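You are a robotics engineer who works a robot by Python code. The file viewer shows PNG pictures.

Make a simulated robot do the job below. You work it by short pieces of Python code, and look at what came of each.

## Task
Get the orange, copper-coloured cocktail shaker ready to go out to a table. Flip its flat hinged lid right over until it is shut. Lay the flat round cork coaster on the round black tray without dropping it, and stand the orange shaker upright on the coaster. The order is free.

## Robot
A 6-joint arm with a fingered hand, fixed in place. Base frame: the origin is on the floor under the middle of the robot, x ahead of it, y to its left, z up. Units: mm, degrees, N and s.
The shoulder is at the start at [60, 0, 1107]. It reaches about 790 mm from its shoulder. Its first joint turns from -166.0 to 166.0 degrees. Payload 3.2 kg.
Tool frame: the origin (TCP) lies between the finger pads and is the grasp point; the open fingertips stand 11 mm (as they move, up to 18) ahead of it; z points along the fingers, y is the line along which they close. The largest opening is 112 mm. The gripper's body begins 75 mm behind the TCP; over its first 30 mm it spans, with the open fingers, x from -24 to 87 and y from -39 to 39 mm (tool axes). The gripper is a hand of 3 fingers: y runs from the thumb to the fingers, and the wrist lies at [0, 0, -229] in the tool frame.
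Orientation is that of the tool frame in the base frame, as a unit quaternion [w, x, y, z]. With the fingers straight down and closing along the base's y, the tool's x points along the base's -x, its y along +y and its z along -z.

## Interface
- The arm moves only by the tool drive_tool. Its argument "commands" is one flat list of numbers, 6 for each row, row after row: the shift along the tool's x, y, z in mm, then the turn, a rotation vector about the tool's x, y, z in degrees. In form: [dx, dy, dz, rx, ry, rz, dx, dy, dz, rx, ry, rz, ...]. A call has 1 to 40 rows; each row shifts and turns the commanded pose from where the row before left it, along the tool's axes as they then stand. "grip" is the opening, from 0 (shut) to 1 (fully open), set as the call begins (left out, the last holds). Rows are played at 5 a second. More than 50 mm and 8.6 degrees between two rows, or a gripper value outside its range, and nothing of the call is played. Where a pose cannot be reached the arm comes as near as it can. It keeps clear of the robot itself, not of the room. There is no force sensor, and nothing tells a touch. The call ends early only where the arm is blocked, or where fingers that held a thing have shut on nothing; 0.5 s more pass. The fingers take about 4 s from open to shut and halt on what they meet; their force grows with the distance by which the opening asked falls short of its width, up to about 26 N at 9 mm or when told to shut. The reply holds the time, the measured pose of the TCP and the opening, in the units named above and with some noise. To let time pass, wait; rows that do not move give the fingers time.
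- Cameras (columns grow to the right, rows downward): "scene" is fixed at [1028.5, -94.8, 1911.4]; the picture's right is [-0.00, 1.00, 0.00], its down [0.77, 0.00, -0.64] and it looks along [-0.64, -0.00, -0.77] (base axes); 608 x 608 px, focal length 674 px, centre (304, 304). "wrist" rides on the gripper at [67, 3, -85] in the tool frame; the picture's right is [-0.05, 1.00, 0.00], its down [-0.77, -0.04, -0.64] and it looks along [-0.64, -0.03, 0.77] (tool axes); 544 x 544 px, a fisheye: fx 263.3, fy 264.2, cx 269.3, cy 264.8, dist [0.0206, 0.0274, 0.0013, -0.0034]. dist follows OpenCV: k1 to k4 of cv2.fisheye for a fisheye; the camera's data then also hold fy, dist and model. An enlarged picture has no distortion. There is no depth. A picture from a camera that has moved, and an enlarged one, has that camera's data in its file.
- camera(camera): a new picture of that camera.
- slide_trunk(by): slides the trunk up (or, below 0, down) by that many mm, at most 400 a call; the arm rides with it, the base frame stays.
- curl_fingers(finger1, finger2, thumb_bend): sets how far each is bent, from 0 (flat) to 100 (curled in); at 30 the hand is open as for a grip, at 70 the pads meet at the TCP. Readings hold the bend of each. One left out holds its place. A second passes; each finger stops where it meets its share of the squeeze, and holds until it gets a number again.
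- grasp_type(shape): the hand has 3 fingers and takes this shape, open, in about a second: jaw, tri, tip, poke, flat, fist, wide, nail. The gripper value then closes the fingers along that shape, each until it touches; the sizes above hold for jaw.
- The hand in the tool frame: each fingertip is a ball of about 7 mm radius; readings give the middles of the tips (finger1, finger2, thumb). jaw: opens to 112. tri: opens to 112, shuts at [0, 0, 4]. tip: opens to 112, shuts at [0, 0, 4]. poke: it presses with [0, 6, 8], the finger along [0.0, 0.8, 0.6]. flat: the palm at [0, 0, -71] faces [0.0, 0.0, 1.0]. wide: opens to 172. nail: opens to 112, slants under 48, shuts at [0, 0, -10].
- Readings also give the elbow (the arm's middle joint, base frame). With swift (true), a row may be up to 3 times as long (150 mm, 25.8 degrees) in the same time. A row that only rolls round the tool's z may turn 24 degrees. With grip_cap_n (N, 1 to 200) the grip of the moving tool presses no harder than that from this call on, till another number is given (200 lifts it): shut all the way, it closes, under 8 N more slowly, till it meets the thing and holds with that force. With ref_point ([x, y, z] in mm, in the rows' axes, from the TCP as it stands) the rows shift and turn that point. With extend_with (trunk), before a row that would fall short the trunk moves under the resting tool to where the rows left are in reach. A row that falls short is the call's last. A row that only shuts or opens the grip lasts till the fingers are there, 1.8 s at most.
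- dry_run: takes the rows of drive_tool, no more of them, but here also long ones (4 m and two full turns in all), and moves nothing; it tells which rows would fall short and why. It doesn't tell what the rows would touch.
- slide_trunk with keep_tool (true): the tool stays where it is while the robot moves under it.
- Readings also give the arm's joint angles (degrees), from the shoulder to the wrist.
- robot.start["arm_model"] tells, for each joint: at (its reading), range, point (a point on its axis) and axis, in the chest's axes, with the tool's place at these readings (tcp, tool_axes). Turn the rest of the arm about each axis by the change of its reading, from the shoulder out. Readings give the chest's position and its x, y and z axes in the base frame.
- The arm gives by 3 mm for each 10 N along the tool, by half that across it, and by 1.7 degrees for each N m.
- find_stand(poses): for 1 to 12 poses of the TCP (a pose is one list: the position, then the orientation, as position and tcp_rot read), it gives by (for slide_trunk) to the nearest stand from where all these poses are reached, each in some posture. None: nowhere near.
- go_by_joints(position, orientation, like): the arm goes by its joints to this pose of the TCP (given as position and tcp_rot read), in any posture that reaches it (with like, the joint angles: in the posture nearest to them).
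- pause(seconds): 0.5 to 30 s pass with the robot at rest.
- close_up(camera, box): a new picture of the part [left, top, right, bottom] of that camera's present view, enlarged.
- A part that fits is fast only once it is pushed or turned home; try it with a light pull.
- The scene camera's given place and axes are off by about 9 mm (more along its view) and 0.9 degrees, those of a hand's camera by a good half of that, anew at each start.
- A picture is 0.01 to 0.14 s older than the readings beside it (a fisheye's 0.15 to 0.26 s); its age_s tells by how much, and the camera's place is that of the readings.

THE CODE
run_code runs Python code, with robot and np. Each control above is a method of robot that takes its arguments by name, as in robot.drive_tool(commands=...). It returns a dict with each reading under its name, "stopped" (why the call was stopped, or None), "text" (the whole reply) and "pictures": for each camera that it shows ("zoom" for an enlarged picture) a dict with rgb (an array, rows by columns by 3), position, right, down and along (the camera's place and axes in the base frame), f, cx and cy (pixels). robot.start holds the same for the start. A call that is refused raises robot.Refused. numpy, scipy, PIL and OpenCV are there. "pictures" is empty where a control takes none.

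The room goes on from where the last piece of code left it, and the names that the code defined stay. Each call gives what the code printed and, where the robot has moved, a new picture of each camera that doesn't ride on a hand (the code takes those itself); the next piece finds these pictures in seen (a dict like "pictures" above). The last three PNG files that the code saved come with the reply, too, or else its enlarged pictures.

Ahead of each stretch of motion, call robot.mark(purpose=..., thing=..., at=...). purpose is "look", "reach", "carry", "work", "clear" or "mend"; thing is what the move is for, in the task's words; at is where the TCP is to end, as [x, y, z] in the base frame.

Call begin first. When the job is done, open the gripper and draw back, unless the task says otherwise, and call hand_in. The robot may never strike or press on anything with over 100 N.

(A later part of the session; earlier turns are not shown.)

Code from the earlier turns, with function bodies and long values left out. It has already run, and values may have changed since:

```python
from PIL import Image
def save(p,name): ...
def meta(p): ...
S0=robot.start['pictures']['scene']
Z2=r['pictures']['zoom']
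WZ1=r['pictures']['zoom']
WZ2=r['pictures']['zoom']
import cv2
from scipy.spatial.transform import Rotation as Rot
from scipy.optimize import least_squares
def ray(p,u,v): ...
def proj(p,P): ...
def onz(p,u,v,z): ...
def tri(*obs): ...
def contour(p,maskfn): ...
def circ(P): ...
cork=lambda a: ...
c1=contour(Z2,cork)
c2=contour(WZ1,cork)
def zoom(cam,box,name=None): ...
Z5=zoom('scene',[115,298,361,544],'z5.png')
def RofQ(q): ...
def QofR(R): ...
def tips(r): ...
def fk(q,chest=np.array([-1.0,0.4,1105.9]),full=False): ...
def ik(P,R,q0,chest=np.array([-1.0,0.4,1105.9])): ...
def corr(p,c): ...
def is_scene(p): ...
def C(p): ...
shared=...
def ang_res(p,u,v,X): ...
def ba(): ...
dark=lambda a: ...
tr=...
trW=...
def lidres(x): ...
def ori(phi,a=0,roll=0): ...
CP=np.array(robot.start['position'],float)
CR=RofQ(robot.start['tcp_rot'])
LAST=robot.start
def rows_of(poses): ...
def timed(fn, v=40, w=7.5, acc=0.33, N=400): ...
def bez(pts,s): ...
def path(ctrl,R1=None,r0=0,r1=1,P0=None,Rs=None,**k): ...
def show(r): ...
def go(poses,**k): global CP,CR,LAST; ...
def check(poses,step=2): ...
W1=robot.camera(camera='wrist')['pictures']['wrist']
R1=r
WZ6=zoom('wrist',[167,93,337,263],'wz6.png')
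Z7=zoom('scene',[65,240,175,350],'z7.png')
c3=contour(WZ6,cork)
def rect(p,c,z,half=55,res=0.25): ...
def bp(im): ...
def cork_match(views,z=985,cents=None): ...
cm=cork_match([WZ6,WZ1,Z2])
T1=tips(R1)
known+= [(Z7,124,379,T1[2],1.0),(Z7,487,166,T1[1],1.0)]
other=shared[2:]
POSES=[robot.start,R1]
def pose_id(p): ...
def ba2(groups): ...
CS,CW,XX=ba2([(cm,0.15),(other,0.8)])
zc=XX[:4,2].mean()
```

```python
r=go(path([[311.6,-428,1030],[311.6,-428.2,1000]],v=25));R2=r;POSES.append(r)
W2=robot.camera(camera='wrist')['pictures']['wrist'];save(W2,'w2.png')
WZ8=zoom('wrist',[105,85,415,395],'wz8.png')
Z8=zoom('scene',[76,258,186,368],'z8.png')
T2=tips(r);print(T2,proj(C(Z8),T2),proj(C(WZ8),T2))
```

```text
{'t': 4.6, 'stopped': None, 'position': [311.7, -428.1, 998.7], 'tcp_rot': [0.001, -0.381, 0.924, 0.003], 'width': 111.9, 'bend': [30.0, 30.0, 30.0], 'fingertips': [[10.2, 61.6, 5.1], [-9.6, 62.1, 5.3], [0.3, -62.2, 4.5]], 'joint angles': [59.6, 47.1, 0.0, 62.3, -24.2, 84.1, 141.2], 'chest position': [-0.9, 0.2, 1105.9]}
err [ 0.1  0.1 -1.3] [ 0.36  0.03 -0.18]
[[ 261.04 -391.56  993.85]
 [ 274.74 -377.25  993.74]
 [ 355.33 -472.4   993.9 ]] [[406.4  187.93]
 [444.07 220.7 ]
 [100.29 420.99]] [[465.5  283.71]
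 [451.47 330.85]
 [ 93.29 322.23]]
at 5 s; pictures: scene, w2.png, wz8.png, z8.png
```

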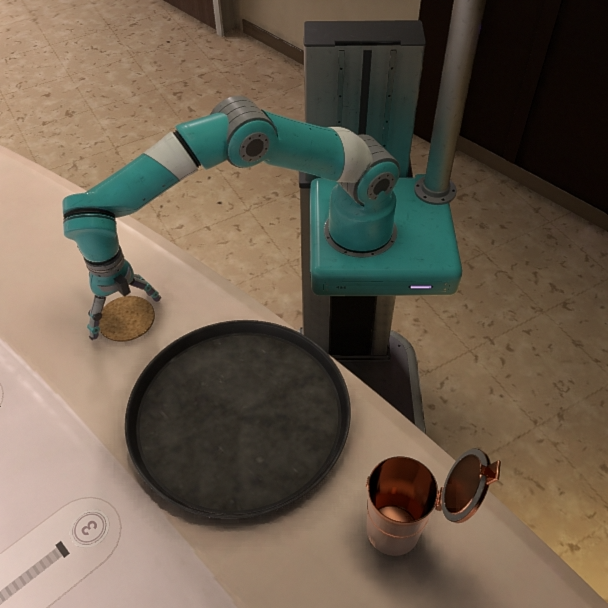

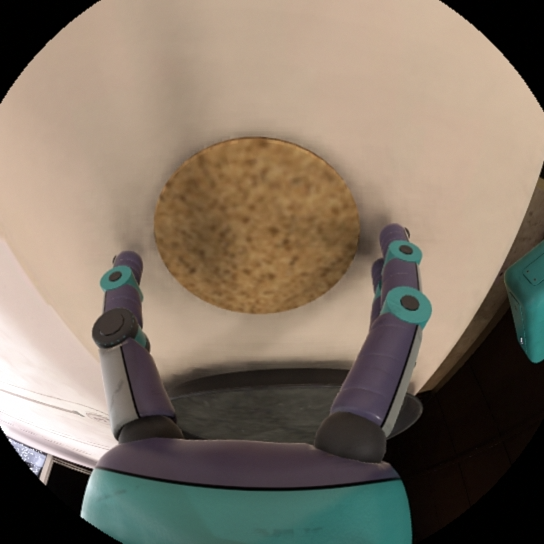

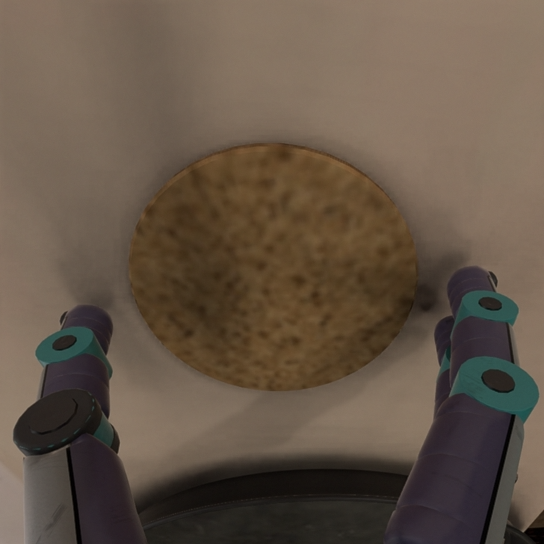

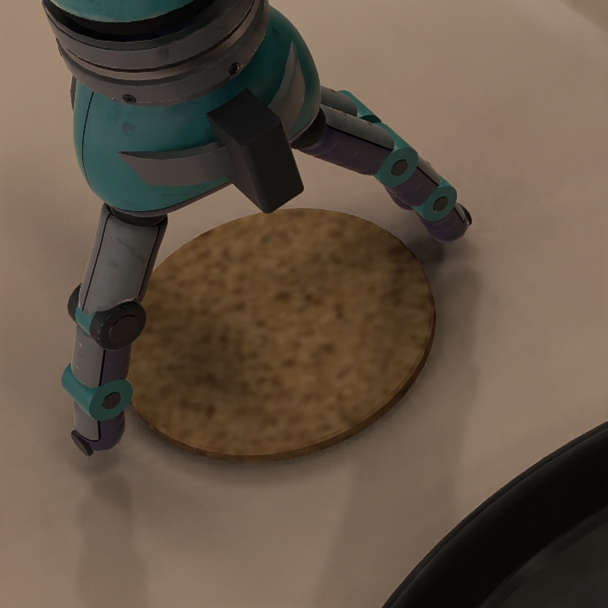

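```python
WZ9=zoom('wrist',[147,115,367,335])
cm=cork_match([WZ6,WZ1,Z2,WZ9],cents=[311.6,-427.8])
known+= [(Z8,101,426,T2[2],1.0),(Z8,446,219,T2[1],1.0)]
CS,CW,XX=ba2([(cm,0.15),(other,0.8)])
c4=contour(WZ9,cork)
zc=XX[:4,2].mean();print(zc,circ(np.array([onz(C(WZ6),u,v,zc-0.8) for u,v in c3[::5]])),circ(np.array([onz(C(WZ9),u,v,zc-0.8) for u,v in c4[::5]])))
_=zoom('scene',[82,315,122,355],'a.png');_=zoom('scene',[135,280,175,320],'b.png')
```

```text
0.9999999796851068 [ 1. -0.  0. -0.  1. -0.]
0.9958179378882192 [ 1.01  0.   -6.94 -0.01  1.01  1.79]
0.9961372400324406 [ 1.   -0.   -3.72 -0.    1.01 -0.71]
0.9764848220346657 [ 1.02  0.   -4.39 -0.01  1.02 -4.79]
CS [ -1.51  -2.76 -13.36  -0.73  -0.77   0.11] CW [ 4.9  -3.53 -5.59  0.11  0.05 -0.19] [0.65 0.67 0.7  0.16 0.14 0.17] cost 25.369656881400132
[[-0.18 -0.02  0.28 -0.03 -0.04 -0.07]
 [ 0.06 -0.06 -0.74  0.07 -0.02  0.06]
 [ 0.15  0.06  0.19 -0.01  0.07 -0.02]]
[[ 280.77 -427.99  985.73    0.64    0.5     0.77]
 [ 340.91 -428.22  985.76    0.62    0.5     0.77]
 [ 310.79 -458.2   985.77    0.64    0.51    0.77]
 [ 310.91 -398.02  985.72    0.62    0.48    0.77]
 [ 693.55 -408.13 1001.11    1.26    1.36    1.58]
 [ 722.68 -439.92 1000.48    1.3     1.45    1.61]
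 [ 675.58  -28.36 1117.23    1.82    1.29    1.6 ]
 [ 383.71 -181.07  985.44    1.09    0.76    1.37]
 [ 565.17 -237.86  985.64    1.21    1.      1.49]]
985.7456074303128 [ 311.41 -427.71   49.27    0.17] [ 310.96 -428.73   49.82    0.58]
at 5 s; pictures: rect.png, a.png, b.png
```

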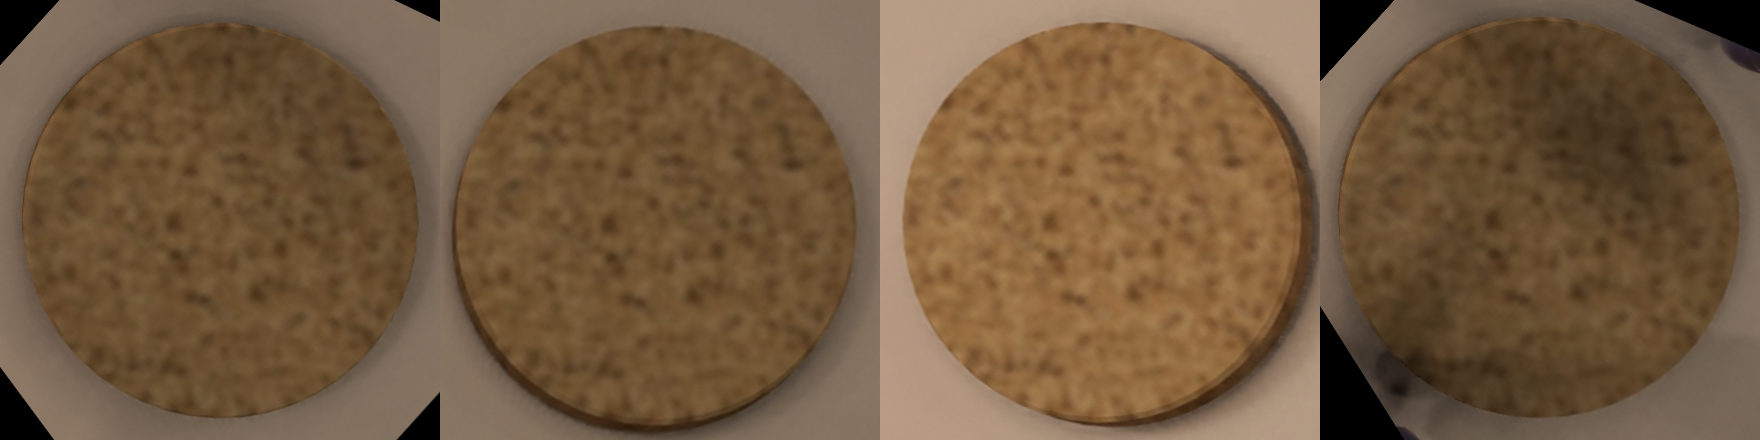

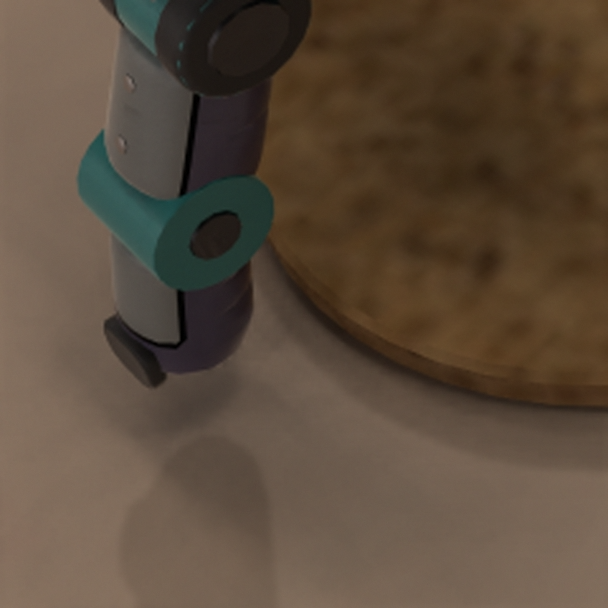

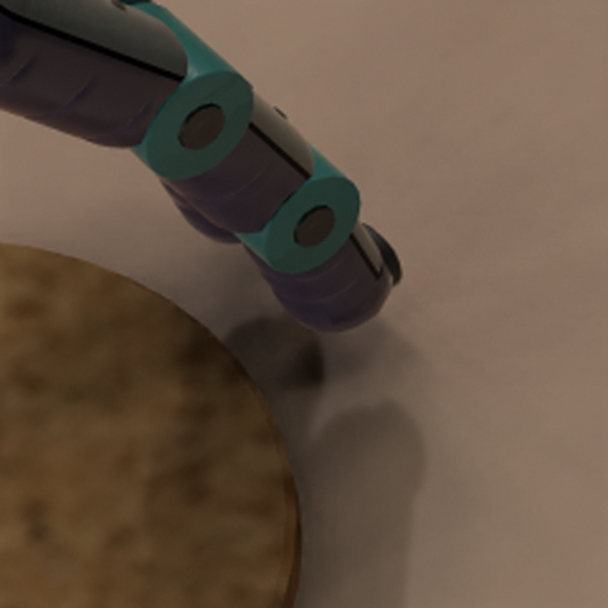

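```python
r=go([(np.array([311.3,-428.2,997.3]),CR),(np.array([311.2,-428.2,995.2]),CR)])
r=go([(CP,CR)],grip=0,grip_cap_n=7)
print(tips(r))
_=zoom('wrist',[105,85,415,395],'a.png');_=zoom('scene',[76,268,176,368],'b.png')
```

```text
{'t': 5.4, 'stopped': None, 'position': [311.1, -427.9, 994.7], 'tcp_rot': [0.0, -0.381, 0.924, 0.003], 'width': 111.9, 'bend': [30.0, 30.0, 30.0], 'fingertips': [[10.2, 61.6, 5.1], [-9.6, 62.1, 5.3], [0.3, -62.2, 4.5]], 'joint angles': [59.6, 47.2, 0.0, 63.1, -23.8, 82.9, 141.7], 'chest position': [-0.9, 0.3, 1105.9]}
err [-0.1  0.3 -0.5] [ 0.32  0.13 -0.18]
{'t': 6.9, 'stopped': None, 'position': [311.5, -427.1, 996.1], 'tcp_rot': [0.0, -0.381, 0.924, 0.002], 'width': 93.6, 'bend': [38.0, 38.0, 36.0], 'fingertips': [[9.5, 51.3, 4.8], [-9.9, 51.4, 4.7], [-0.1, -54.1, 3.6]], 'joint angles': [59.6, 47.2, 0.0, 63.0, -23.8, 83.0, 141.6], 'chest position': [-1.0, 0.5, 1106.0]}
err [0.3 1.1 0.9] [ 0.21  0.09 -0.18]
[[ 268.6  -397.39  991.48]
 [ 282.29 -383.64  991.61]
 [ 349.7  -465.39  992.3 ]]
at 7 s; pictures: scene, a.png, b.png
```

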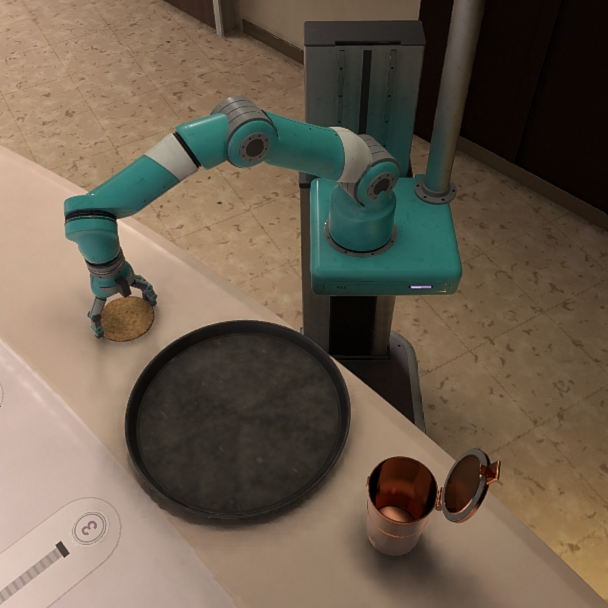

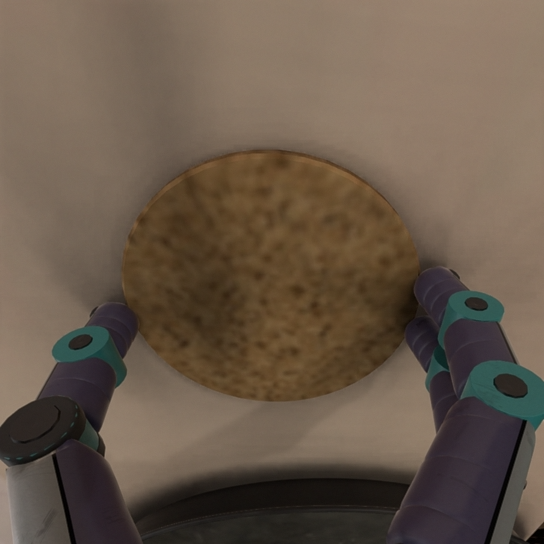

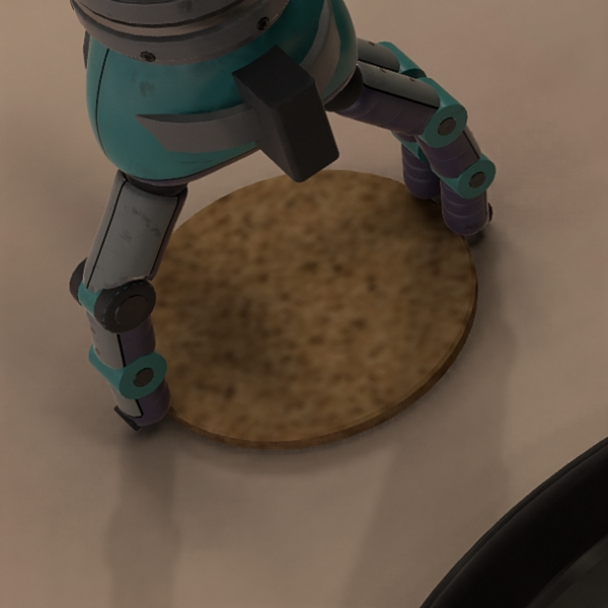

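```python
robot.mark(purpose='mend',thing='cork coaster',at=[311.2,-428.2,992])
r=go([(CP,CR)],grip=0.97)
r=go([(np.array([311.0,-428.0,993.0]),CR),(np.array([311.0,-428.0,991.8]),CR)])
print(tips(r))
_=zoom('scene',[82,315,122,355],'a.png');_=zoom('scene',[135,280,175,320],'b.png')
```

```text
{'t': 8.4, 'stopped': None, 'position': [311.0, -427.1, 995.0], 'tcp_rot': [0.0, -0.381, 0.924, 0.003], 'width': 108.4, 'bend': [31.0, 31.0, 32.0], 'fingertips': [[10.0, 61.2, 5.2], [-10.5, 61.0, 5.0], [-0.1, -61.9, 3.3]], 'joint angles': [59.6, 47.2, 0.0, 63.1, -23.8, 82.9, 141.7], 'chest position': [-0.9, 0.3, 1105.9]}
err [-0.2  1.1 -0.2] [ 0.32  0.13 -0.18]
{'t': 9.0, 'stopped': None, 'position': [309.5, -427.3, 992.2], 'tcp_rot': [0.0, -0.381, 0.924, 0.003], 'width': 108.3, 'bend': [31.0, 31.0, 32.0], 'fingertips': [[10.0, 61.2, 5.2], [-10.5, 61.0, 5.0], [-0.1, -61.9, 3.3]], 'joint angles': [59.7, 47.3, 0.0, 63.5, -23.5, 82.3, 141.8], 'chest position': [-1.0, 0.4, 1106.0]}
err [-1.5  0.7  0.4] [ 0.32  0.13 -0.18]
[[ 259.26 -390.91  987.32]
 [ 273.94 -376.6   987.56]
 [ 353.19 -471.12  988.56]]
at 9 s; pictures: scene, a.png, b.png
```

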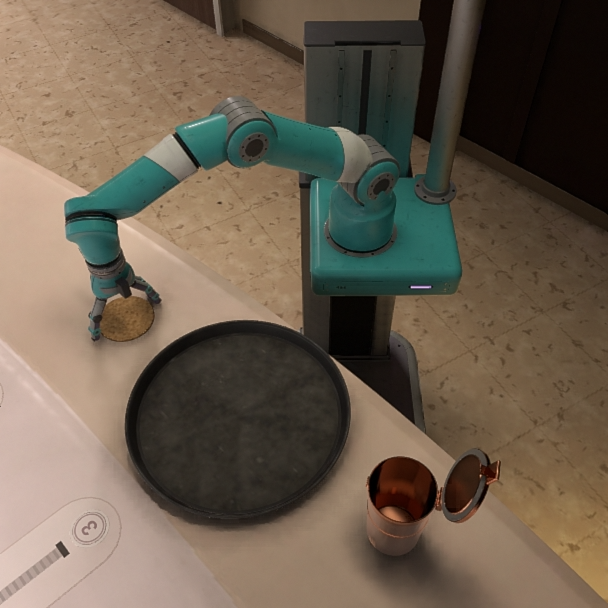

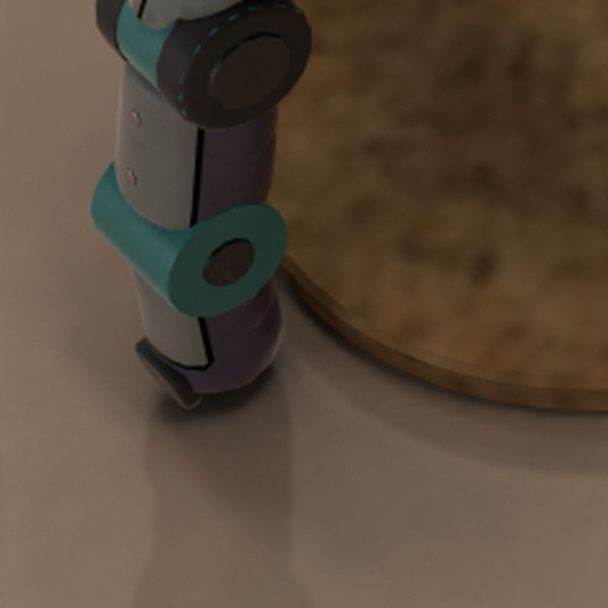

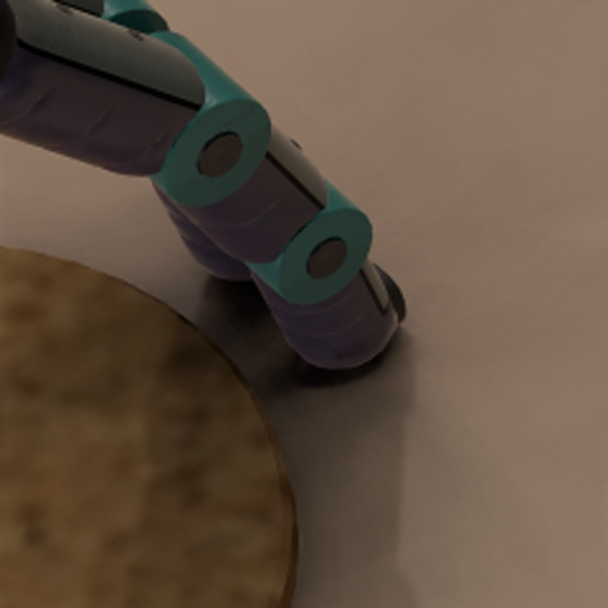

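```python
robot.mark(purpose='reach',thing='cork coaster',at=[311.2,-428,991])
r=go([(np.array([311.3,-428.0,991.0]),CR)]*1+[(np.array([311.3,-428.0,991.0]),CR)]*3,grip=0,grip_cap_n=7)
print(tips(r))
G0=zoom('wrist',[105,85,415,395],'a.png');_=zoom('scene',[76,268,176,368],'b.png')
```

```text
{'t': 10.8, 'stopped': None, 'position': [310.7, -427.4, 992.8], 'tcp_rot': [0.0, -0.381, 0.924, 0.002], 'width': 92.8, 'bend': [37.0, 37.0, 36.0], 'fingertips': [[9.6, 52.4, 4.0], [-10.2, 53.5, 4.2], [0.3, -54.9, 4.1]], 'joint angles': [59.6, 47.2, 0.0, 63.7, -23.5, 82.1, 142.0], 'chest position': [-1.2, 0.7, 1106.0]}
err [-0.6  0.6  1.8] [ 0.21  0.09 -0.18]
[[ 266.95 -396.98  988.98]
 [ 280.22 -382.24  988.81]
 [ 349.18 -466.54  988.5 ]]
at 11 s; pictures: scene, a.png, b.png
```

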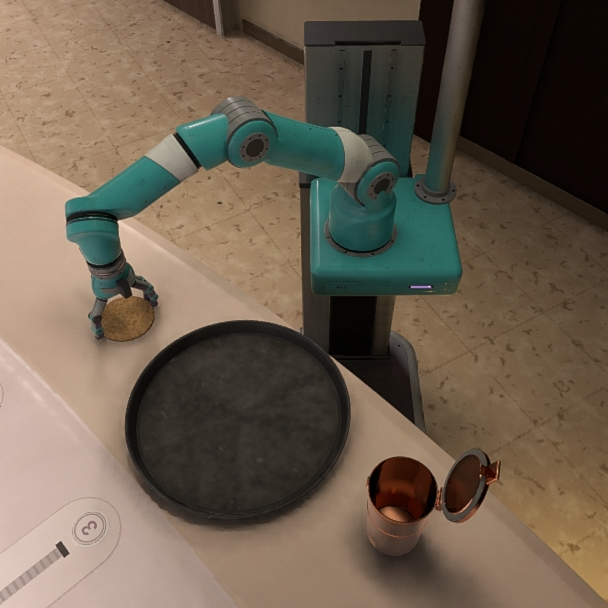

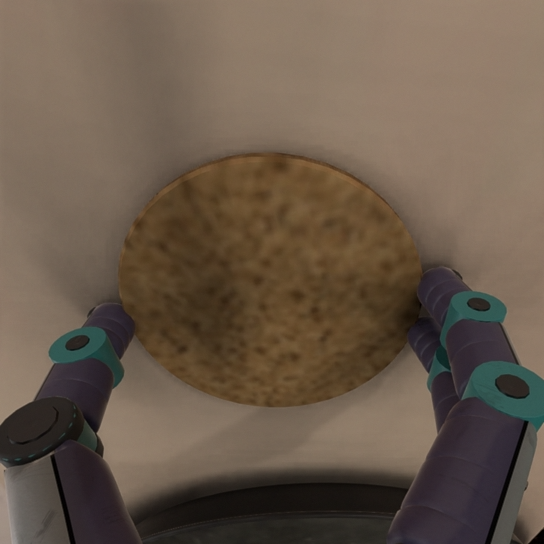

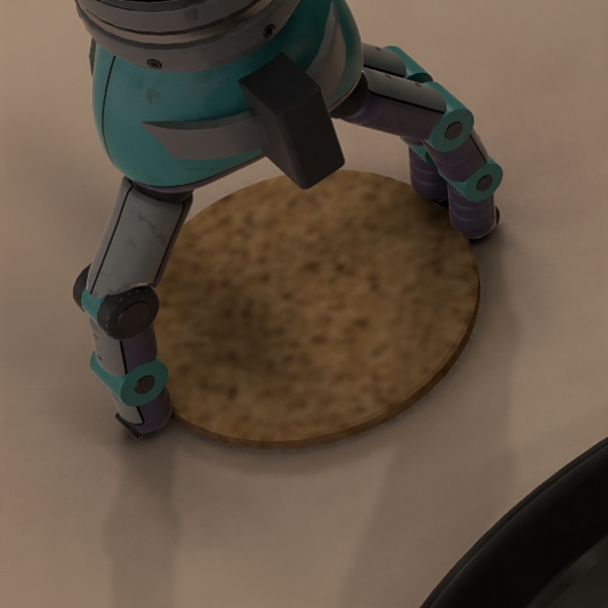

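```python
_=zoom('scene',[82,315,122,355],'a.png');_=zoom('scene',[135,280,175,320],'b.png');_=zoom('wrist',[335,205,425,295],'c.png')
```

```text
at 11 s; pictures: a.png, b.png, c.png
```

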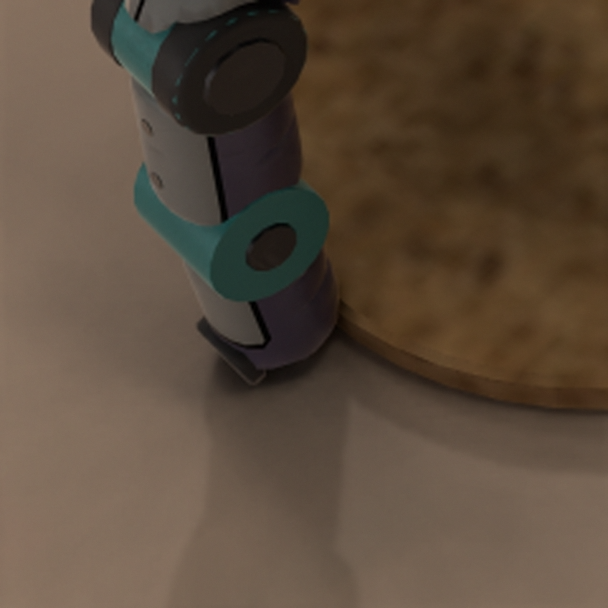

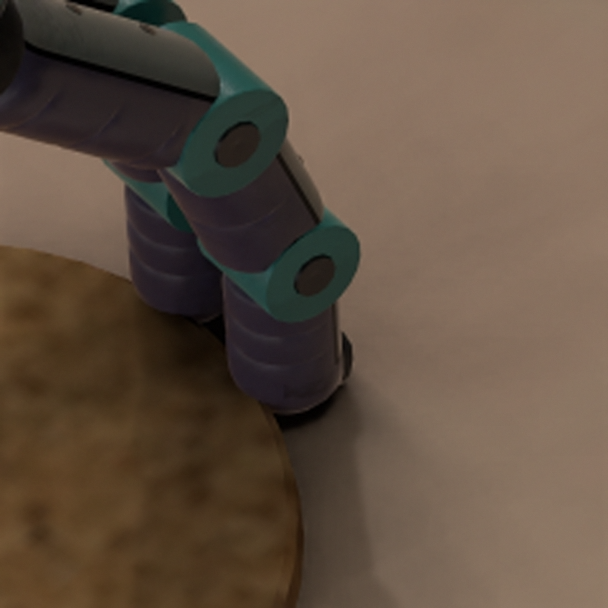

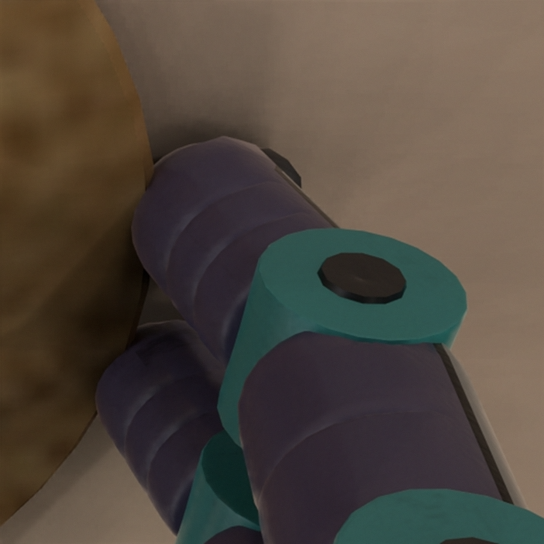

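```python
for z in (1000,1003,1006): print('tray',z,circ(np.array([onz(C(Z5),u,v,z) for u,v in tr])),circ(np.array([onz(C(WZ2),u,v,z) for u,v in trW])))
robot.mark(purpose='carry',thing='cork coaster',at=[507,-213,997])
r=go([(CP+[0,0,d],CR) for d in (1.5,4,7)])
print(tips(r))
G1=zoom('wrist',[105,85,415,395],'a.png');_=zoom('scene',[76,268,176,368],'b.png')
for g in (G0,G1): print(cv2.fitEllipse(contour(g,cork).astype(np.float32)))
```

```text
tray 1000 [ 505.11 -213.84  175.31    0.8 ] [ 509.68 -213.48  176.24    0.72]
tray 1003 [ 506.83 -213.46  174.74    0.8 ] [ 506.98 -213.16  174.94    0.72]
tray 1006 [ 508.55 -213.08  174.17    0.79] [ 504.27 -212.83  173.65    0.71]
{'t': 11.9, 'stopped': None, 'position': [311.5, -426.1, 999.0], 'tcp_rot': [0.001, -0.381, 0.924, 0.0], 'width': 87.1, 'bend': [41.0, 40.0, 38.0], 'fingertips': [[9.9, 48.7, 6.0], [-10.2, 48.1, 5.0], [-0.7, -50.2, 3.9]], 'joint angles': [59.6, 46.6, 0.0, 63.4, -23.7, 83.0, 141.6], 'chest position': [-1.0, 0.5, 1105.9]}
err [0.2 1.9 1. ] [ 0.04 -0.11 -0.18]
[[ 270.16 -398.53  992.94]
 [ 284.84 -384.79  993.98]
 [ 347.39 -461.21  995.14]]
((268.8298034667969, 279.2292175292969), (253.962890625, 298.7699279785156), 94.66363525390625)
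((261.1276550292969, 275.8550720214844), (245.3994140625, 291.0724792480469), 109.02483367919922)
at 12 s; pictures: scene, a.png, b.png
```

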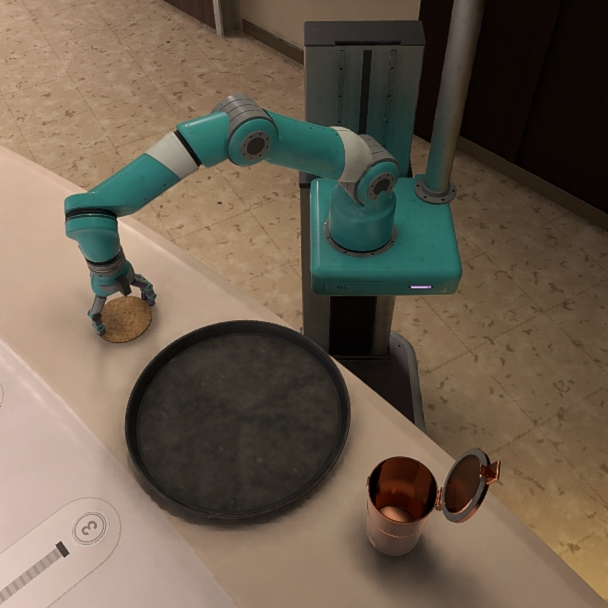

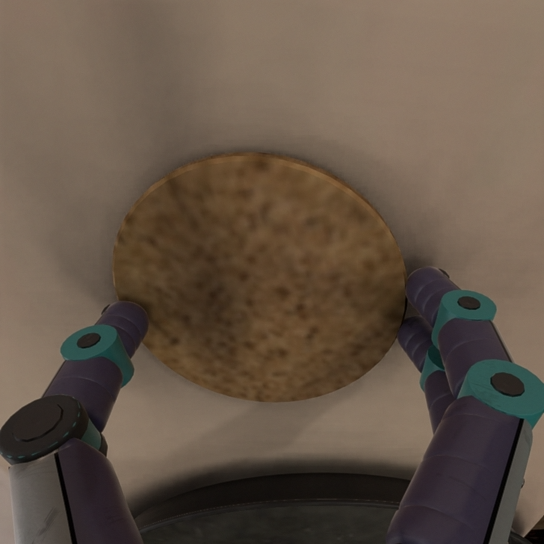

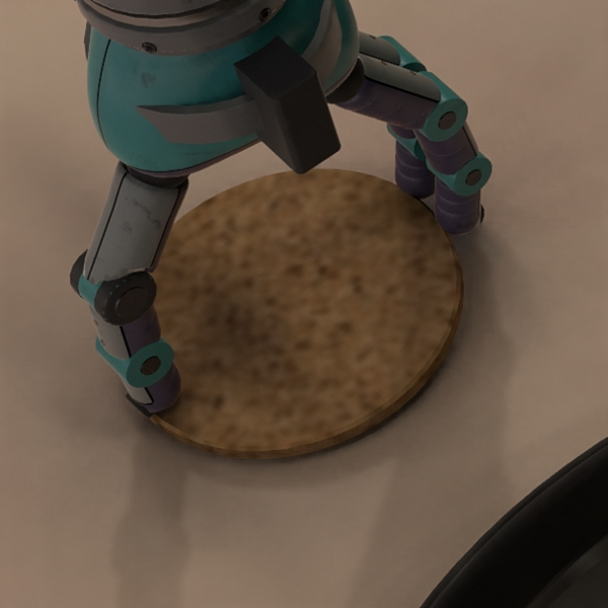

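```python
R3=LAST
A1=zoom('scene',[82,315,122,355],'a.png');A2=zoom('scene',[130,285,170,325],'b.png')
G1b=zoom('wrist',[140,118,370,348]);S1b=zoom('scene',[76,268,176,368])
def cork_pose(view,cent,z=986):
    m=cork_match([WZ6,view],z=z,cents=cent)
    ref=np.array([onz(C(WZ6),s[0][1],s[0][2],zc) for s in m])-[311.41,-427.71,zc]
    def f(x): return (proj(C(view),Rot.from_rotvec(np.radians(x[3:])).apply(ref)+x[:3])-np.array([s[1][1:] for s in m])).ravel()
    s=least_squares(f,[cent[0],cent[1],z,0,0,0]);return s.x,np.abs(s.fun).max()
for g in (G0,G1b):
    try: print(cork_pose(g,[312,-429]))
    except Exception as e: print(e)
m=cork_match([G1b,S1b],cents=[314,-431])
for s in m: print(tri(*[(C(p),u,v) for p,u,v in s]))
_=zoom('wrist',[105,220,195,310],'c.png')
```

```text
0.9999999957189416 [ 1. -0.  0. -0.  1.  0.]
0.9705632062792479 [ 1.02  0.   -3.57 -0.    1.02 -6.74]
(array([ 310.5 , -429.37,  987.85,   -0.01,    0.21,   -0.17]), np.float64(0.0591239490844373))
0.9999999957189416 [ 1. -0.  0. -0.  1.  0.]
0.958116695166633 [  1.02   0.02  10.47  -0.01   1.07 -15.52]
(array([ 313.36, -430.52,  991.16,    2.3 ,    2.6 ,    0.36]), np.float64(1.1687650885818641))
0.9999999938096941 [ 1. -0.  0. -0.  1.  0.]
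0.9088844804904607 [ 1.02 -0.06 -8.82  0.04  0.92 -8.57]
(array([ 282.77, -433.97,  990.46]), [1.0, 1.0])
(array([ 341.79, -432.8 ,  987.8 ]), [0.8, 0.8])
(array([ 312.86, -461.74,  987.24]), [0.6, 0.6])
(array([ 311.19, -405.56,  990.32]), [1.0, 1.0])
at 12 s; pictures: b.png, rect.png, c.png
```

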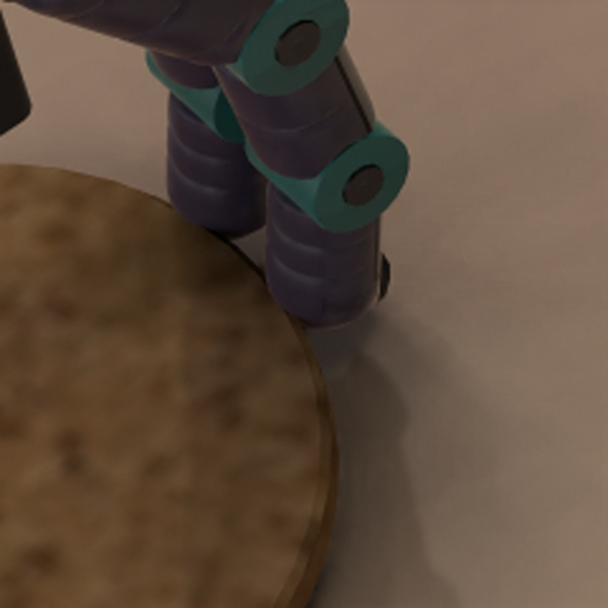

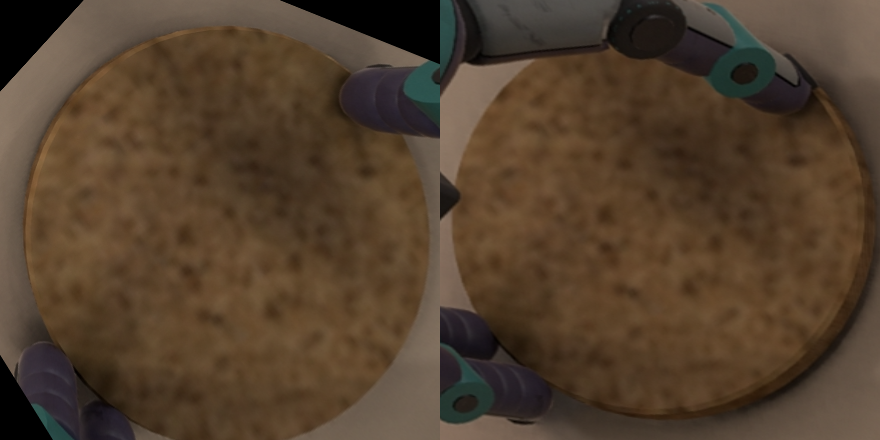

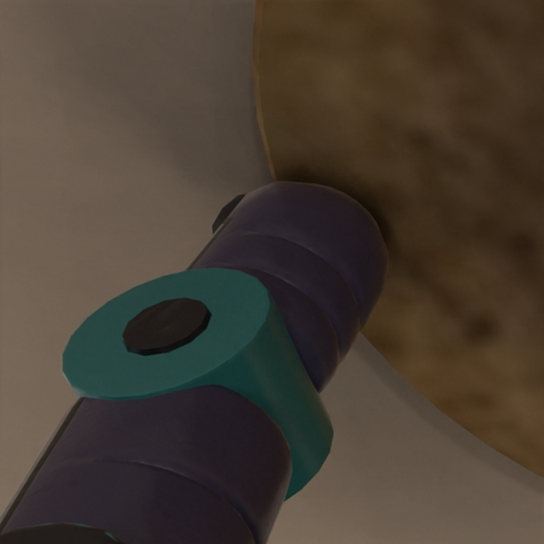

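```python
import time
time.sleep(1.5)
rr=robot.close_up(camera='wrist',box=[105,85,415,395]);print(rr['text']);G2=rr['pictures']['zoom']
Image.fromarray(np.hstack([G0['rgb'],G1['rgb'],G2['rgb']]).astype(np.uint8)).save('a.png')
E1=zoom('scene',[100,200,260,360],'b.png')
E2=zoom('scene',[112,312,152,352],'c.png')
```

```text
1.32 times; it has an f, cx and cy of its own
at 12 s; pictures: a.png, b.png, c.png
```

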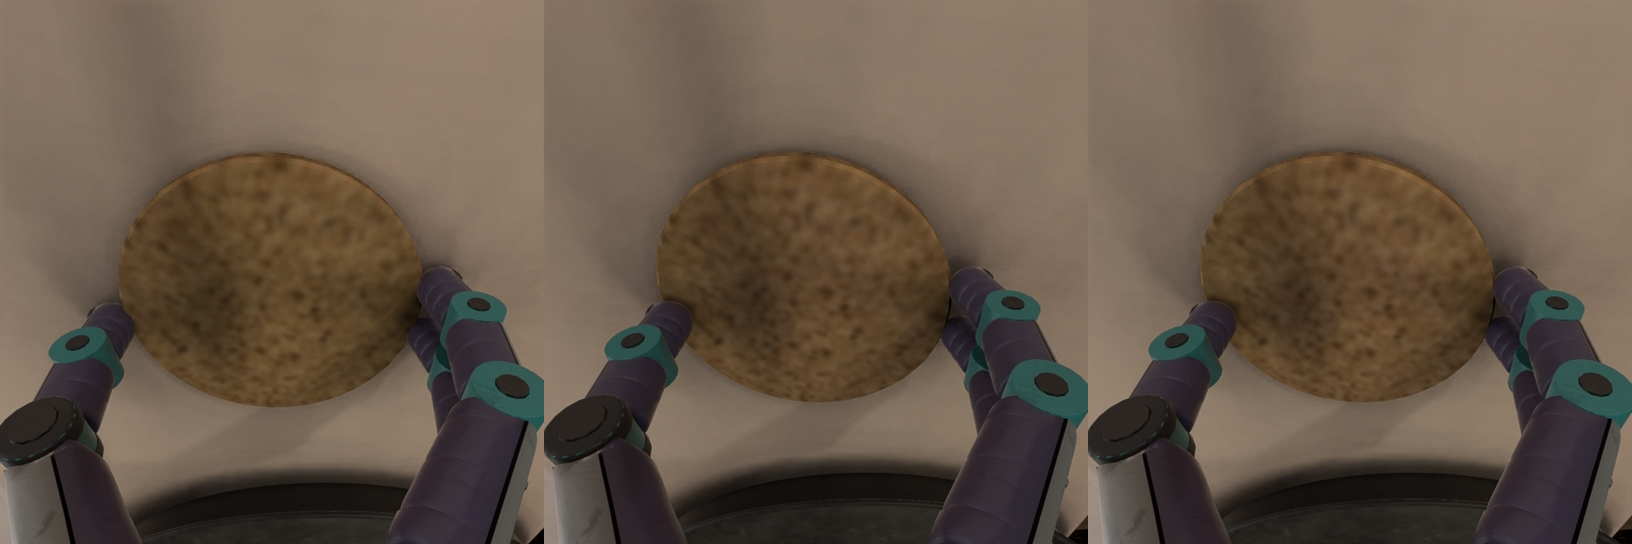

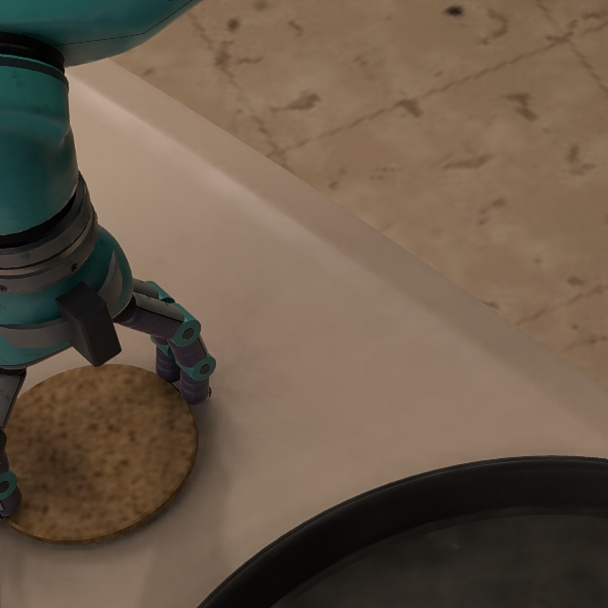

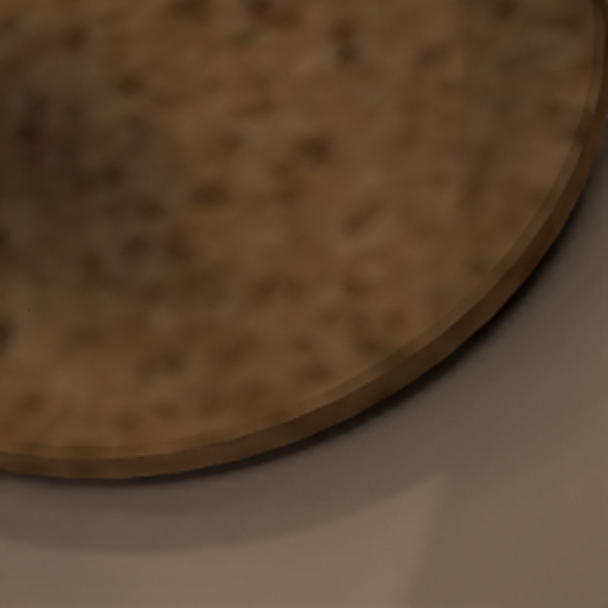

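```python
robot.mark(purpose='mend',thing='cork coaster',at=[313.5,-430.5,992])
Rc=ori(225)
def tiltx(d): return Rc@Rot.from_euler('x',d,degrees=True).as_matrix()   # + lowers the fingers' side
piv=CP+Rc@np.array([0,-50,4.])
r=go([(piv-tiltx(d)@np.array([0,-50,4.]),tiltx(d)) for d in (1.4,2.8)])
r=go([(CP,CR),(CP,CR),(np.array([312.5,-429.5,994.8]),tiltx(2.0)),(np.array([313.2,-430.2,993.6]),tiltx(0.7)),(np.array([313.5,-430.5,992.6]),tiltx(-0.3))],grip=0.95)
print(tips(r))
r=go([(CP,CR)],grip=0.84,grip_cap_n=3)
print(tips(r))
def look3(tag):
    a=zoom('wrist',[140,118,370,348]);b=zoom('wrist',[105,220,195,310]);c=zoom('wrist',[335,205,425,295])
    d=zoom('scene',[82,315,122,355]);e=zoom('scene',[130,285,170,325])
    Image.fromarray(np.hstack([b['rgb'],c['rgb'],cv2.resize(np.asarray(d['rgb']),(544,544)),cv2.resize(np.asarray(e['rgb']),(544,544))]).astype(np.uint8)).save(tag+'.png')
    return a,b,c,d,e
import io,contextlib,os
def rel(a,cent=None,z=None):
    P=np.array(LAST['position']);R=RofQ(LAST['tcp_rot'])
    with contextlib.redirect_stdout(io.StringIO()):
        x,e=cork_pose(a,P[:2],z=P[2]-6)
    os.remove('rect.png')
    B=np.stack([a['right'],a['down'],a['along']],1);Bt=RofQ(R1['tcp_rot']).T@np.stack([W1['right'],W1['down'],W1['along']],1)
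    Rt=B@Bt.T
    print('coaster',x,round(e,2),'in tool',Rt.T@(x[:3]-a['position'])+[67,3,-85],'normal',np.degrees(Rt.T@Rot.from_rotvec(np.radians(x[3:])).apply([0,0,1]))[:2])
L0=look3('a');rel(L0[0]);rel(G0)
```

```text
{'t': 12.8, 'stopped': None, 'position': [309.9, -425.9, 997.7], 'tcp_rot': [0.011, -0.381, 0.924, -0.026], 'width': 69.1, 'bend': [47.0, 46.0, 45.0], 'fingertips': [[10.5, 40.1, 3.5], [-10.0, 40.0, 3.6], [0.3, -41.2, 3.2]], 'joint angles': [59.9, 43.8, 0.0, 69.3, -20.3, 75.3, 143.8], 'chest position': [-1.3, 0.8, 1105.9]}
err [-1.3   2.    2.15] [-0.29 -0.33 -0.18]
{'t': 14.9, 'stopped': None, 'position': [312.6, -429.5, 995.1], 'tcp_rot': [0.0, -0.382, 0.924, -0.003], 'width': 105.4, 'bend': [32.0, 32.0, 33.0], 'fingertips': [[10.6, 59.3, 3.7], [-10.6, 60.0, 4.2], [0.1, -60.7, 2.9]], 'joint angles': [59.5, 47.4, 0.0, 62.8, -23.6, 82.3, 142.0], 'chest position': [-0.2, 0.9, 1106.7]}
err [-0.9  1.   2.5] [-0.53 -0.34 -0.08]
[[ 263.23 -395.02  991.1 ]
 [ 277.75 -379.56  990.54]
 [ 355.4  -472.57  992.54]]
{'t': 16.4, 'stopped': None, 'position': [314.0, -430.0, 995.9], 'tcp_rot': [0.001, -0.381, 0.925, -0.004], 'width': 95.9, 'bend': [37.0, 37.0, 36.0], 'fingertips': [[10.3, 51.1, 5.3], [-9.9, 52.5, 4.4], [-0.5, -57.5, 2.5]], 'joint angles': [59.5, 47.4, 0.0, 62.8, -23.5, 82.1, 142.1], 'chest position': [0.0, 0.5, 1106.6]}
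err [0.5 0.5 3.3] [-0.59 -0.49 -0.23]
[[ 270.73 -401.01  990.2 ]
 [ 284.08 -385.79  991.06]
 [ 354.86 -470.48  993.87]]
coaster [ 322.08 -438.97  988.57   -0.19    0.12   -1.06] 0.12 in tool [  0.13 -12.96   7.31] normal [ 0.04 -0.6 ]
coaster [ 310.52 -429.36  987.82   -0.01    0.33   -0.15] 0.09 in tool [ 2.07 -1.89  4.55] normal [-0.22 -0.03]
at 17 s; pictures: scene
```

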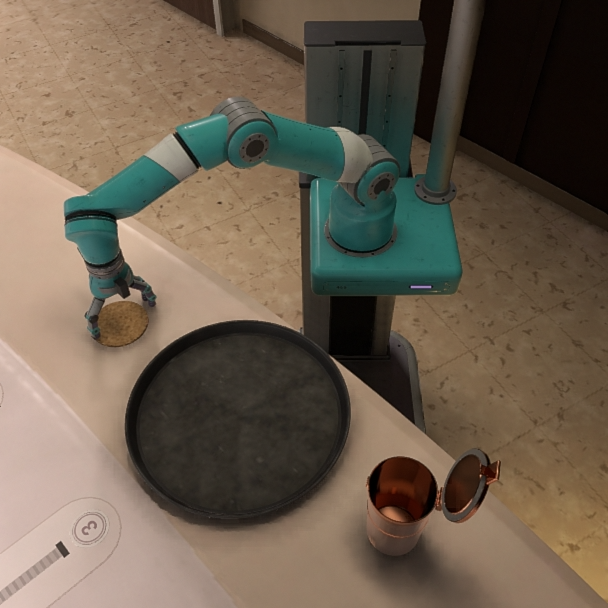

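```python
L0=look3('a1')
```

```text
at 17 s; pictures: none, as the robot has not moved
```

```python
def mosaic(ps,name):
    ims=[cv2.resize(np.asarray(p['rgb']).astype(np.uint8),(544,544)) for p in ps]
    Image.fromarray(np.vstack([np.hstack(ims[:2]),np.hstack(ims[2:4])])).save(name)
def look3(tag):
    a=zoom('wrist',[140,118,370,348]);b=zoom('wrist',[105,220,195,310]);c=zoom('wrist',[335,205,425,295])
    T=tips(LAST);(u,v),(u2,v2)=proj(C(S0),[T[2],T[1]])
    d=zoom('scene',[round(u)-20,round(v)-22,round(u)+20,round(v)+18]);e=zoom('scene',[round(u2)-20,round(v2)-22,round(u2)+20,round(v2)+18])
    mosaic([b,c,d,e],tag+'.png');return a,b,c,d,e
L0=look3('a2')
save(robot.camera(camera='wrist')['pictures']['wrist'],'w.png')
```

```text
at 17 s; pictures: a2.png, w.png
```

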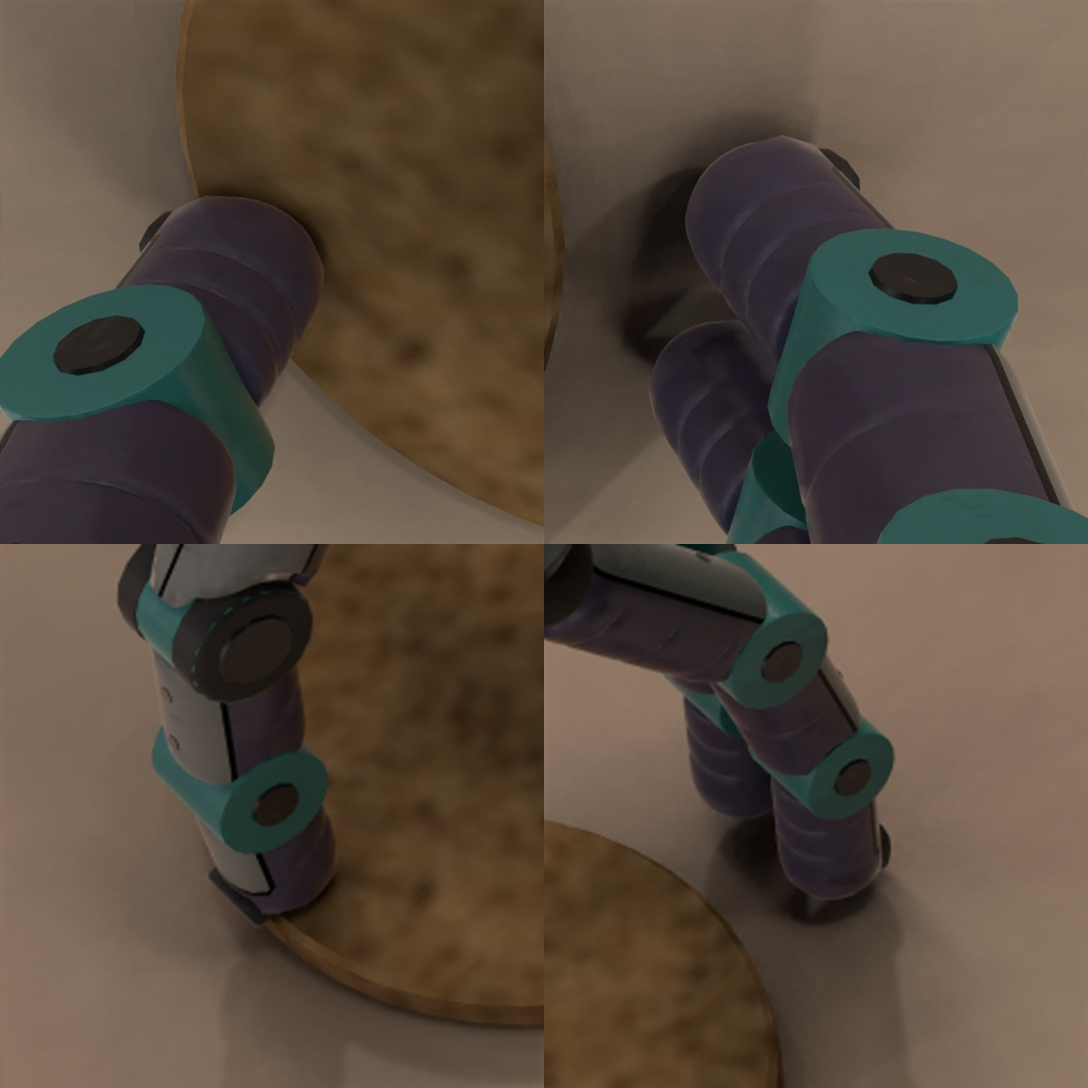

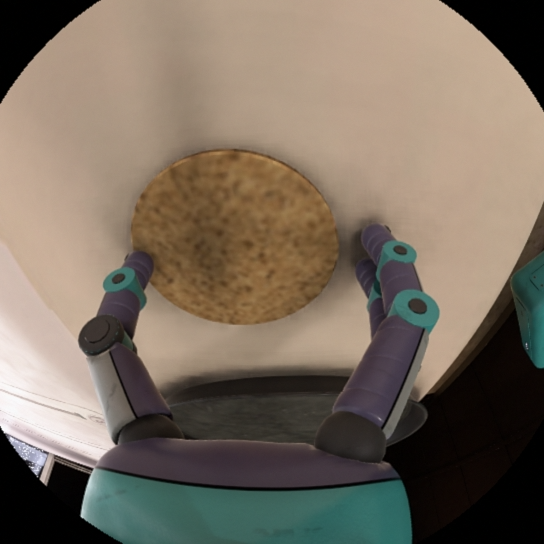

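```python
robot.mark(purpose='mend',thing='cork coaster',at=[322.2,-438.2,992.3])
r=go([(CP+[0,0,4],Rc),(CP+[0,0,9.5],Rc)])
r=go([(np.array([316.,-432.7,1003]),Rc),(np.array([320.,-436.3,1003]),Rc),(np.array([322.2,-438.2,1001.5]),Rc),(np.array([322.2,-438.2,997]),Rc),(np.array([322.2,-438.2,993.7]),Rc),(np.array([322.2,-438.2,992.3]),Rc)],grip=1)
print(tips(r));L1=look3('a1');rel(L1[0])
r=go([(CP,CR)],grip=0.82,grip_cap_n=2)
print(tips(r));L2=look3('a2');rel(L2[0])
mosaic(L1[1:],'a1.png');mosaic(L2[1:],'a2.png')
```

```text
{'t': 17.9, 'stopped': None, 'position': [312.8, -429.5, 1002.8], 'tcp_rot': [0.0, -0.381, 0.925, 0.002], 'width': 93.4, 'bend': [36.0, 36.0, 37.0], 'fingertips': [[10.0, 53.8, 4.2], [-9.9, 53.9, 4.4], [0.2, -52.9, 4.7]], 'joint angles': [59.4, 47.4, 0.0, 61.2, -24.7, 85.0, 141.2], 'chest position': [0.5, 0.7, 1106.9]}
err [-0.7  1.   0.7] [ 0.21  0.09 -0.23]
{'t': 19.6, 'stopped': None, 'position': [323.6, -437.4, 992.5], 'tcp_rot': [0.0, -0.381, 0.925, 0.002], 'width': 112.0, 'bend': [30.0, 29.0, 27.0], 'fingertips': [[9.8, 62.6, 3.9], [-11.0, 62.9, 3.6], [0.0, -64.5, 3.8]], 'joint angles': [59.0, 51.1, 0.0, 56.2, -25.4, 86.7, 140.9], 'chest position': [0.4, 0.8, 1107.0]}
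err [1.4 0.8 0.2] [ 0.21  0.09 -0.23]
[[ 272.55 -399.85  988.82]
 [ 287.1  -384.99  989.15]
 [ 369.02 -483.17  988.46]]
coaster [ 320.67 -434.63  988.21    0.07    0.21   -2.6 ] 0.06 in tool [-0.18  2.57  4.64] normal [-0.06  0.03]
{'t': 20.4, 'stopped': None, 'position': [323.4, -437.2, 992.9], 'tcp_rot': [0.0, -0.381, 0.925, 0.002], 'width': 104.6, 'bend': [33.0, 33.0, 33.0], 'fingertips': [[9.6, 58.0, 5.1], [-9.7, 58.2, 5.2], [-0.3, -59.3, 4.2]], 'joint angles': [59.0, 51.0, 0.0, 56.2, -25.4, 86.7, 140.9], 'chest position': [0.4, 0.9, 1106.9]}
err [1.2 1.  0.6] [ 0.21  0.09 -0.23]
[[ 275.73 -402.77  988.  ]
 [ 289.29 -389.03  987.93]
 [ 365.37 -479.07  988.48]]
coaster [ 320.83 -434.71  988.52    0.1     0.22   -2.62] 0.07 in tool [-0.23  2.24  4.54] normal [-0.05  0.  ]
at 20 s; pictures: scene, a1.png, a2.png
```

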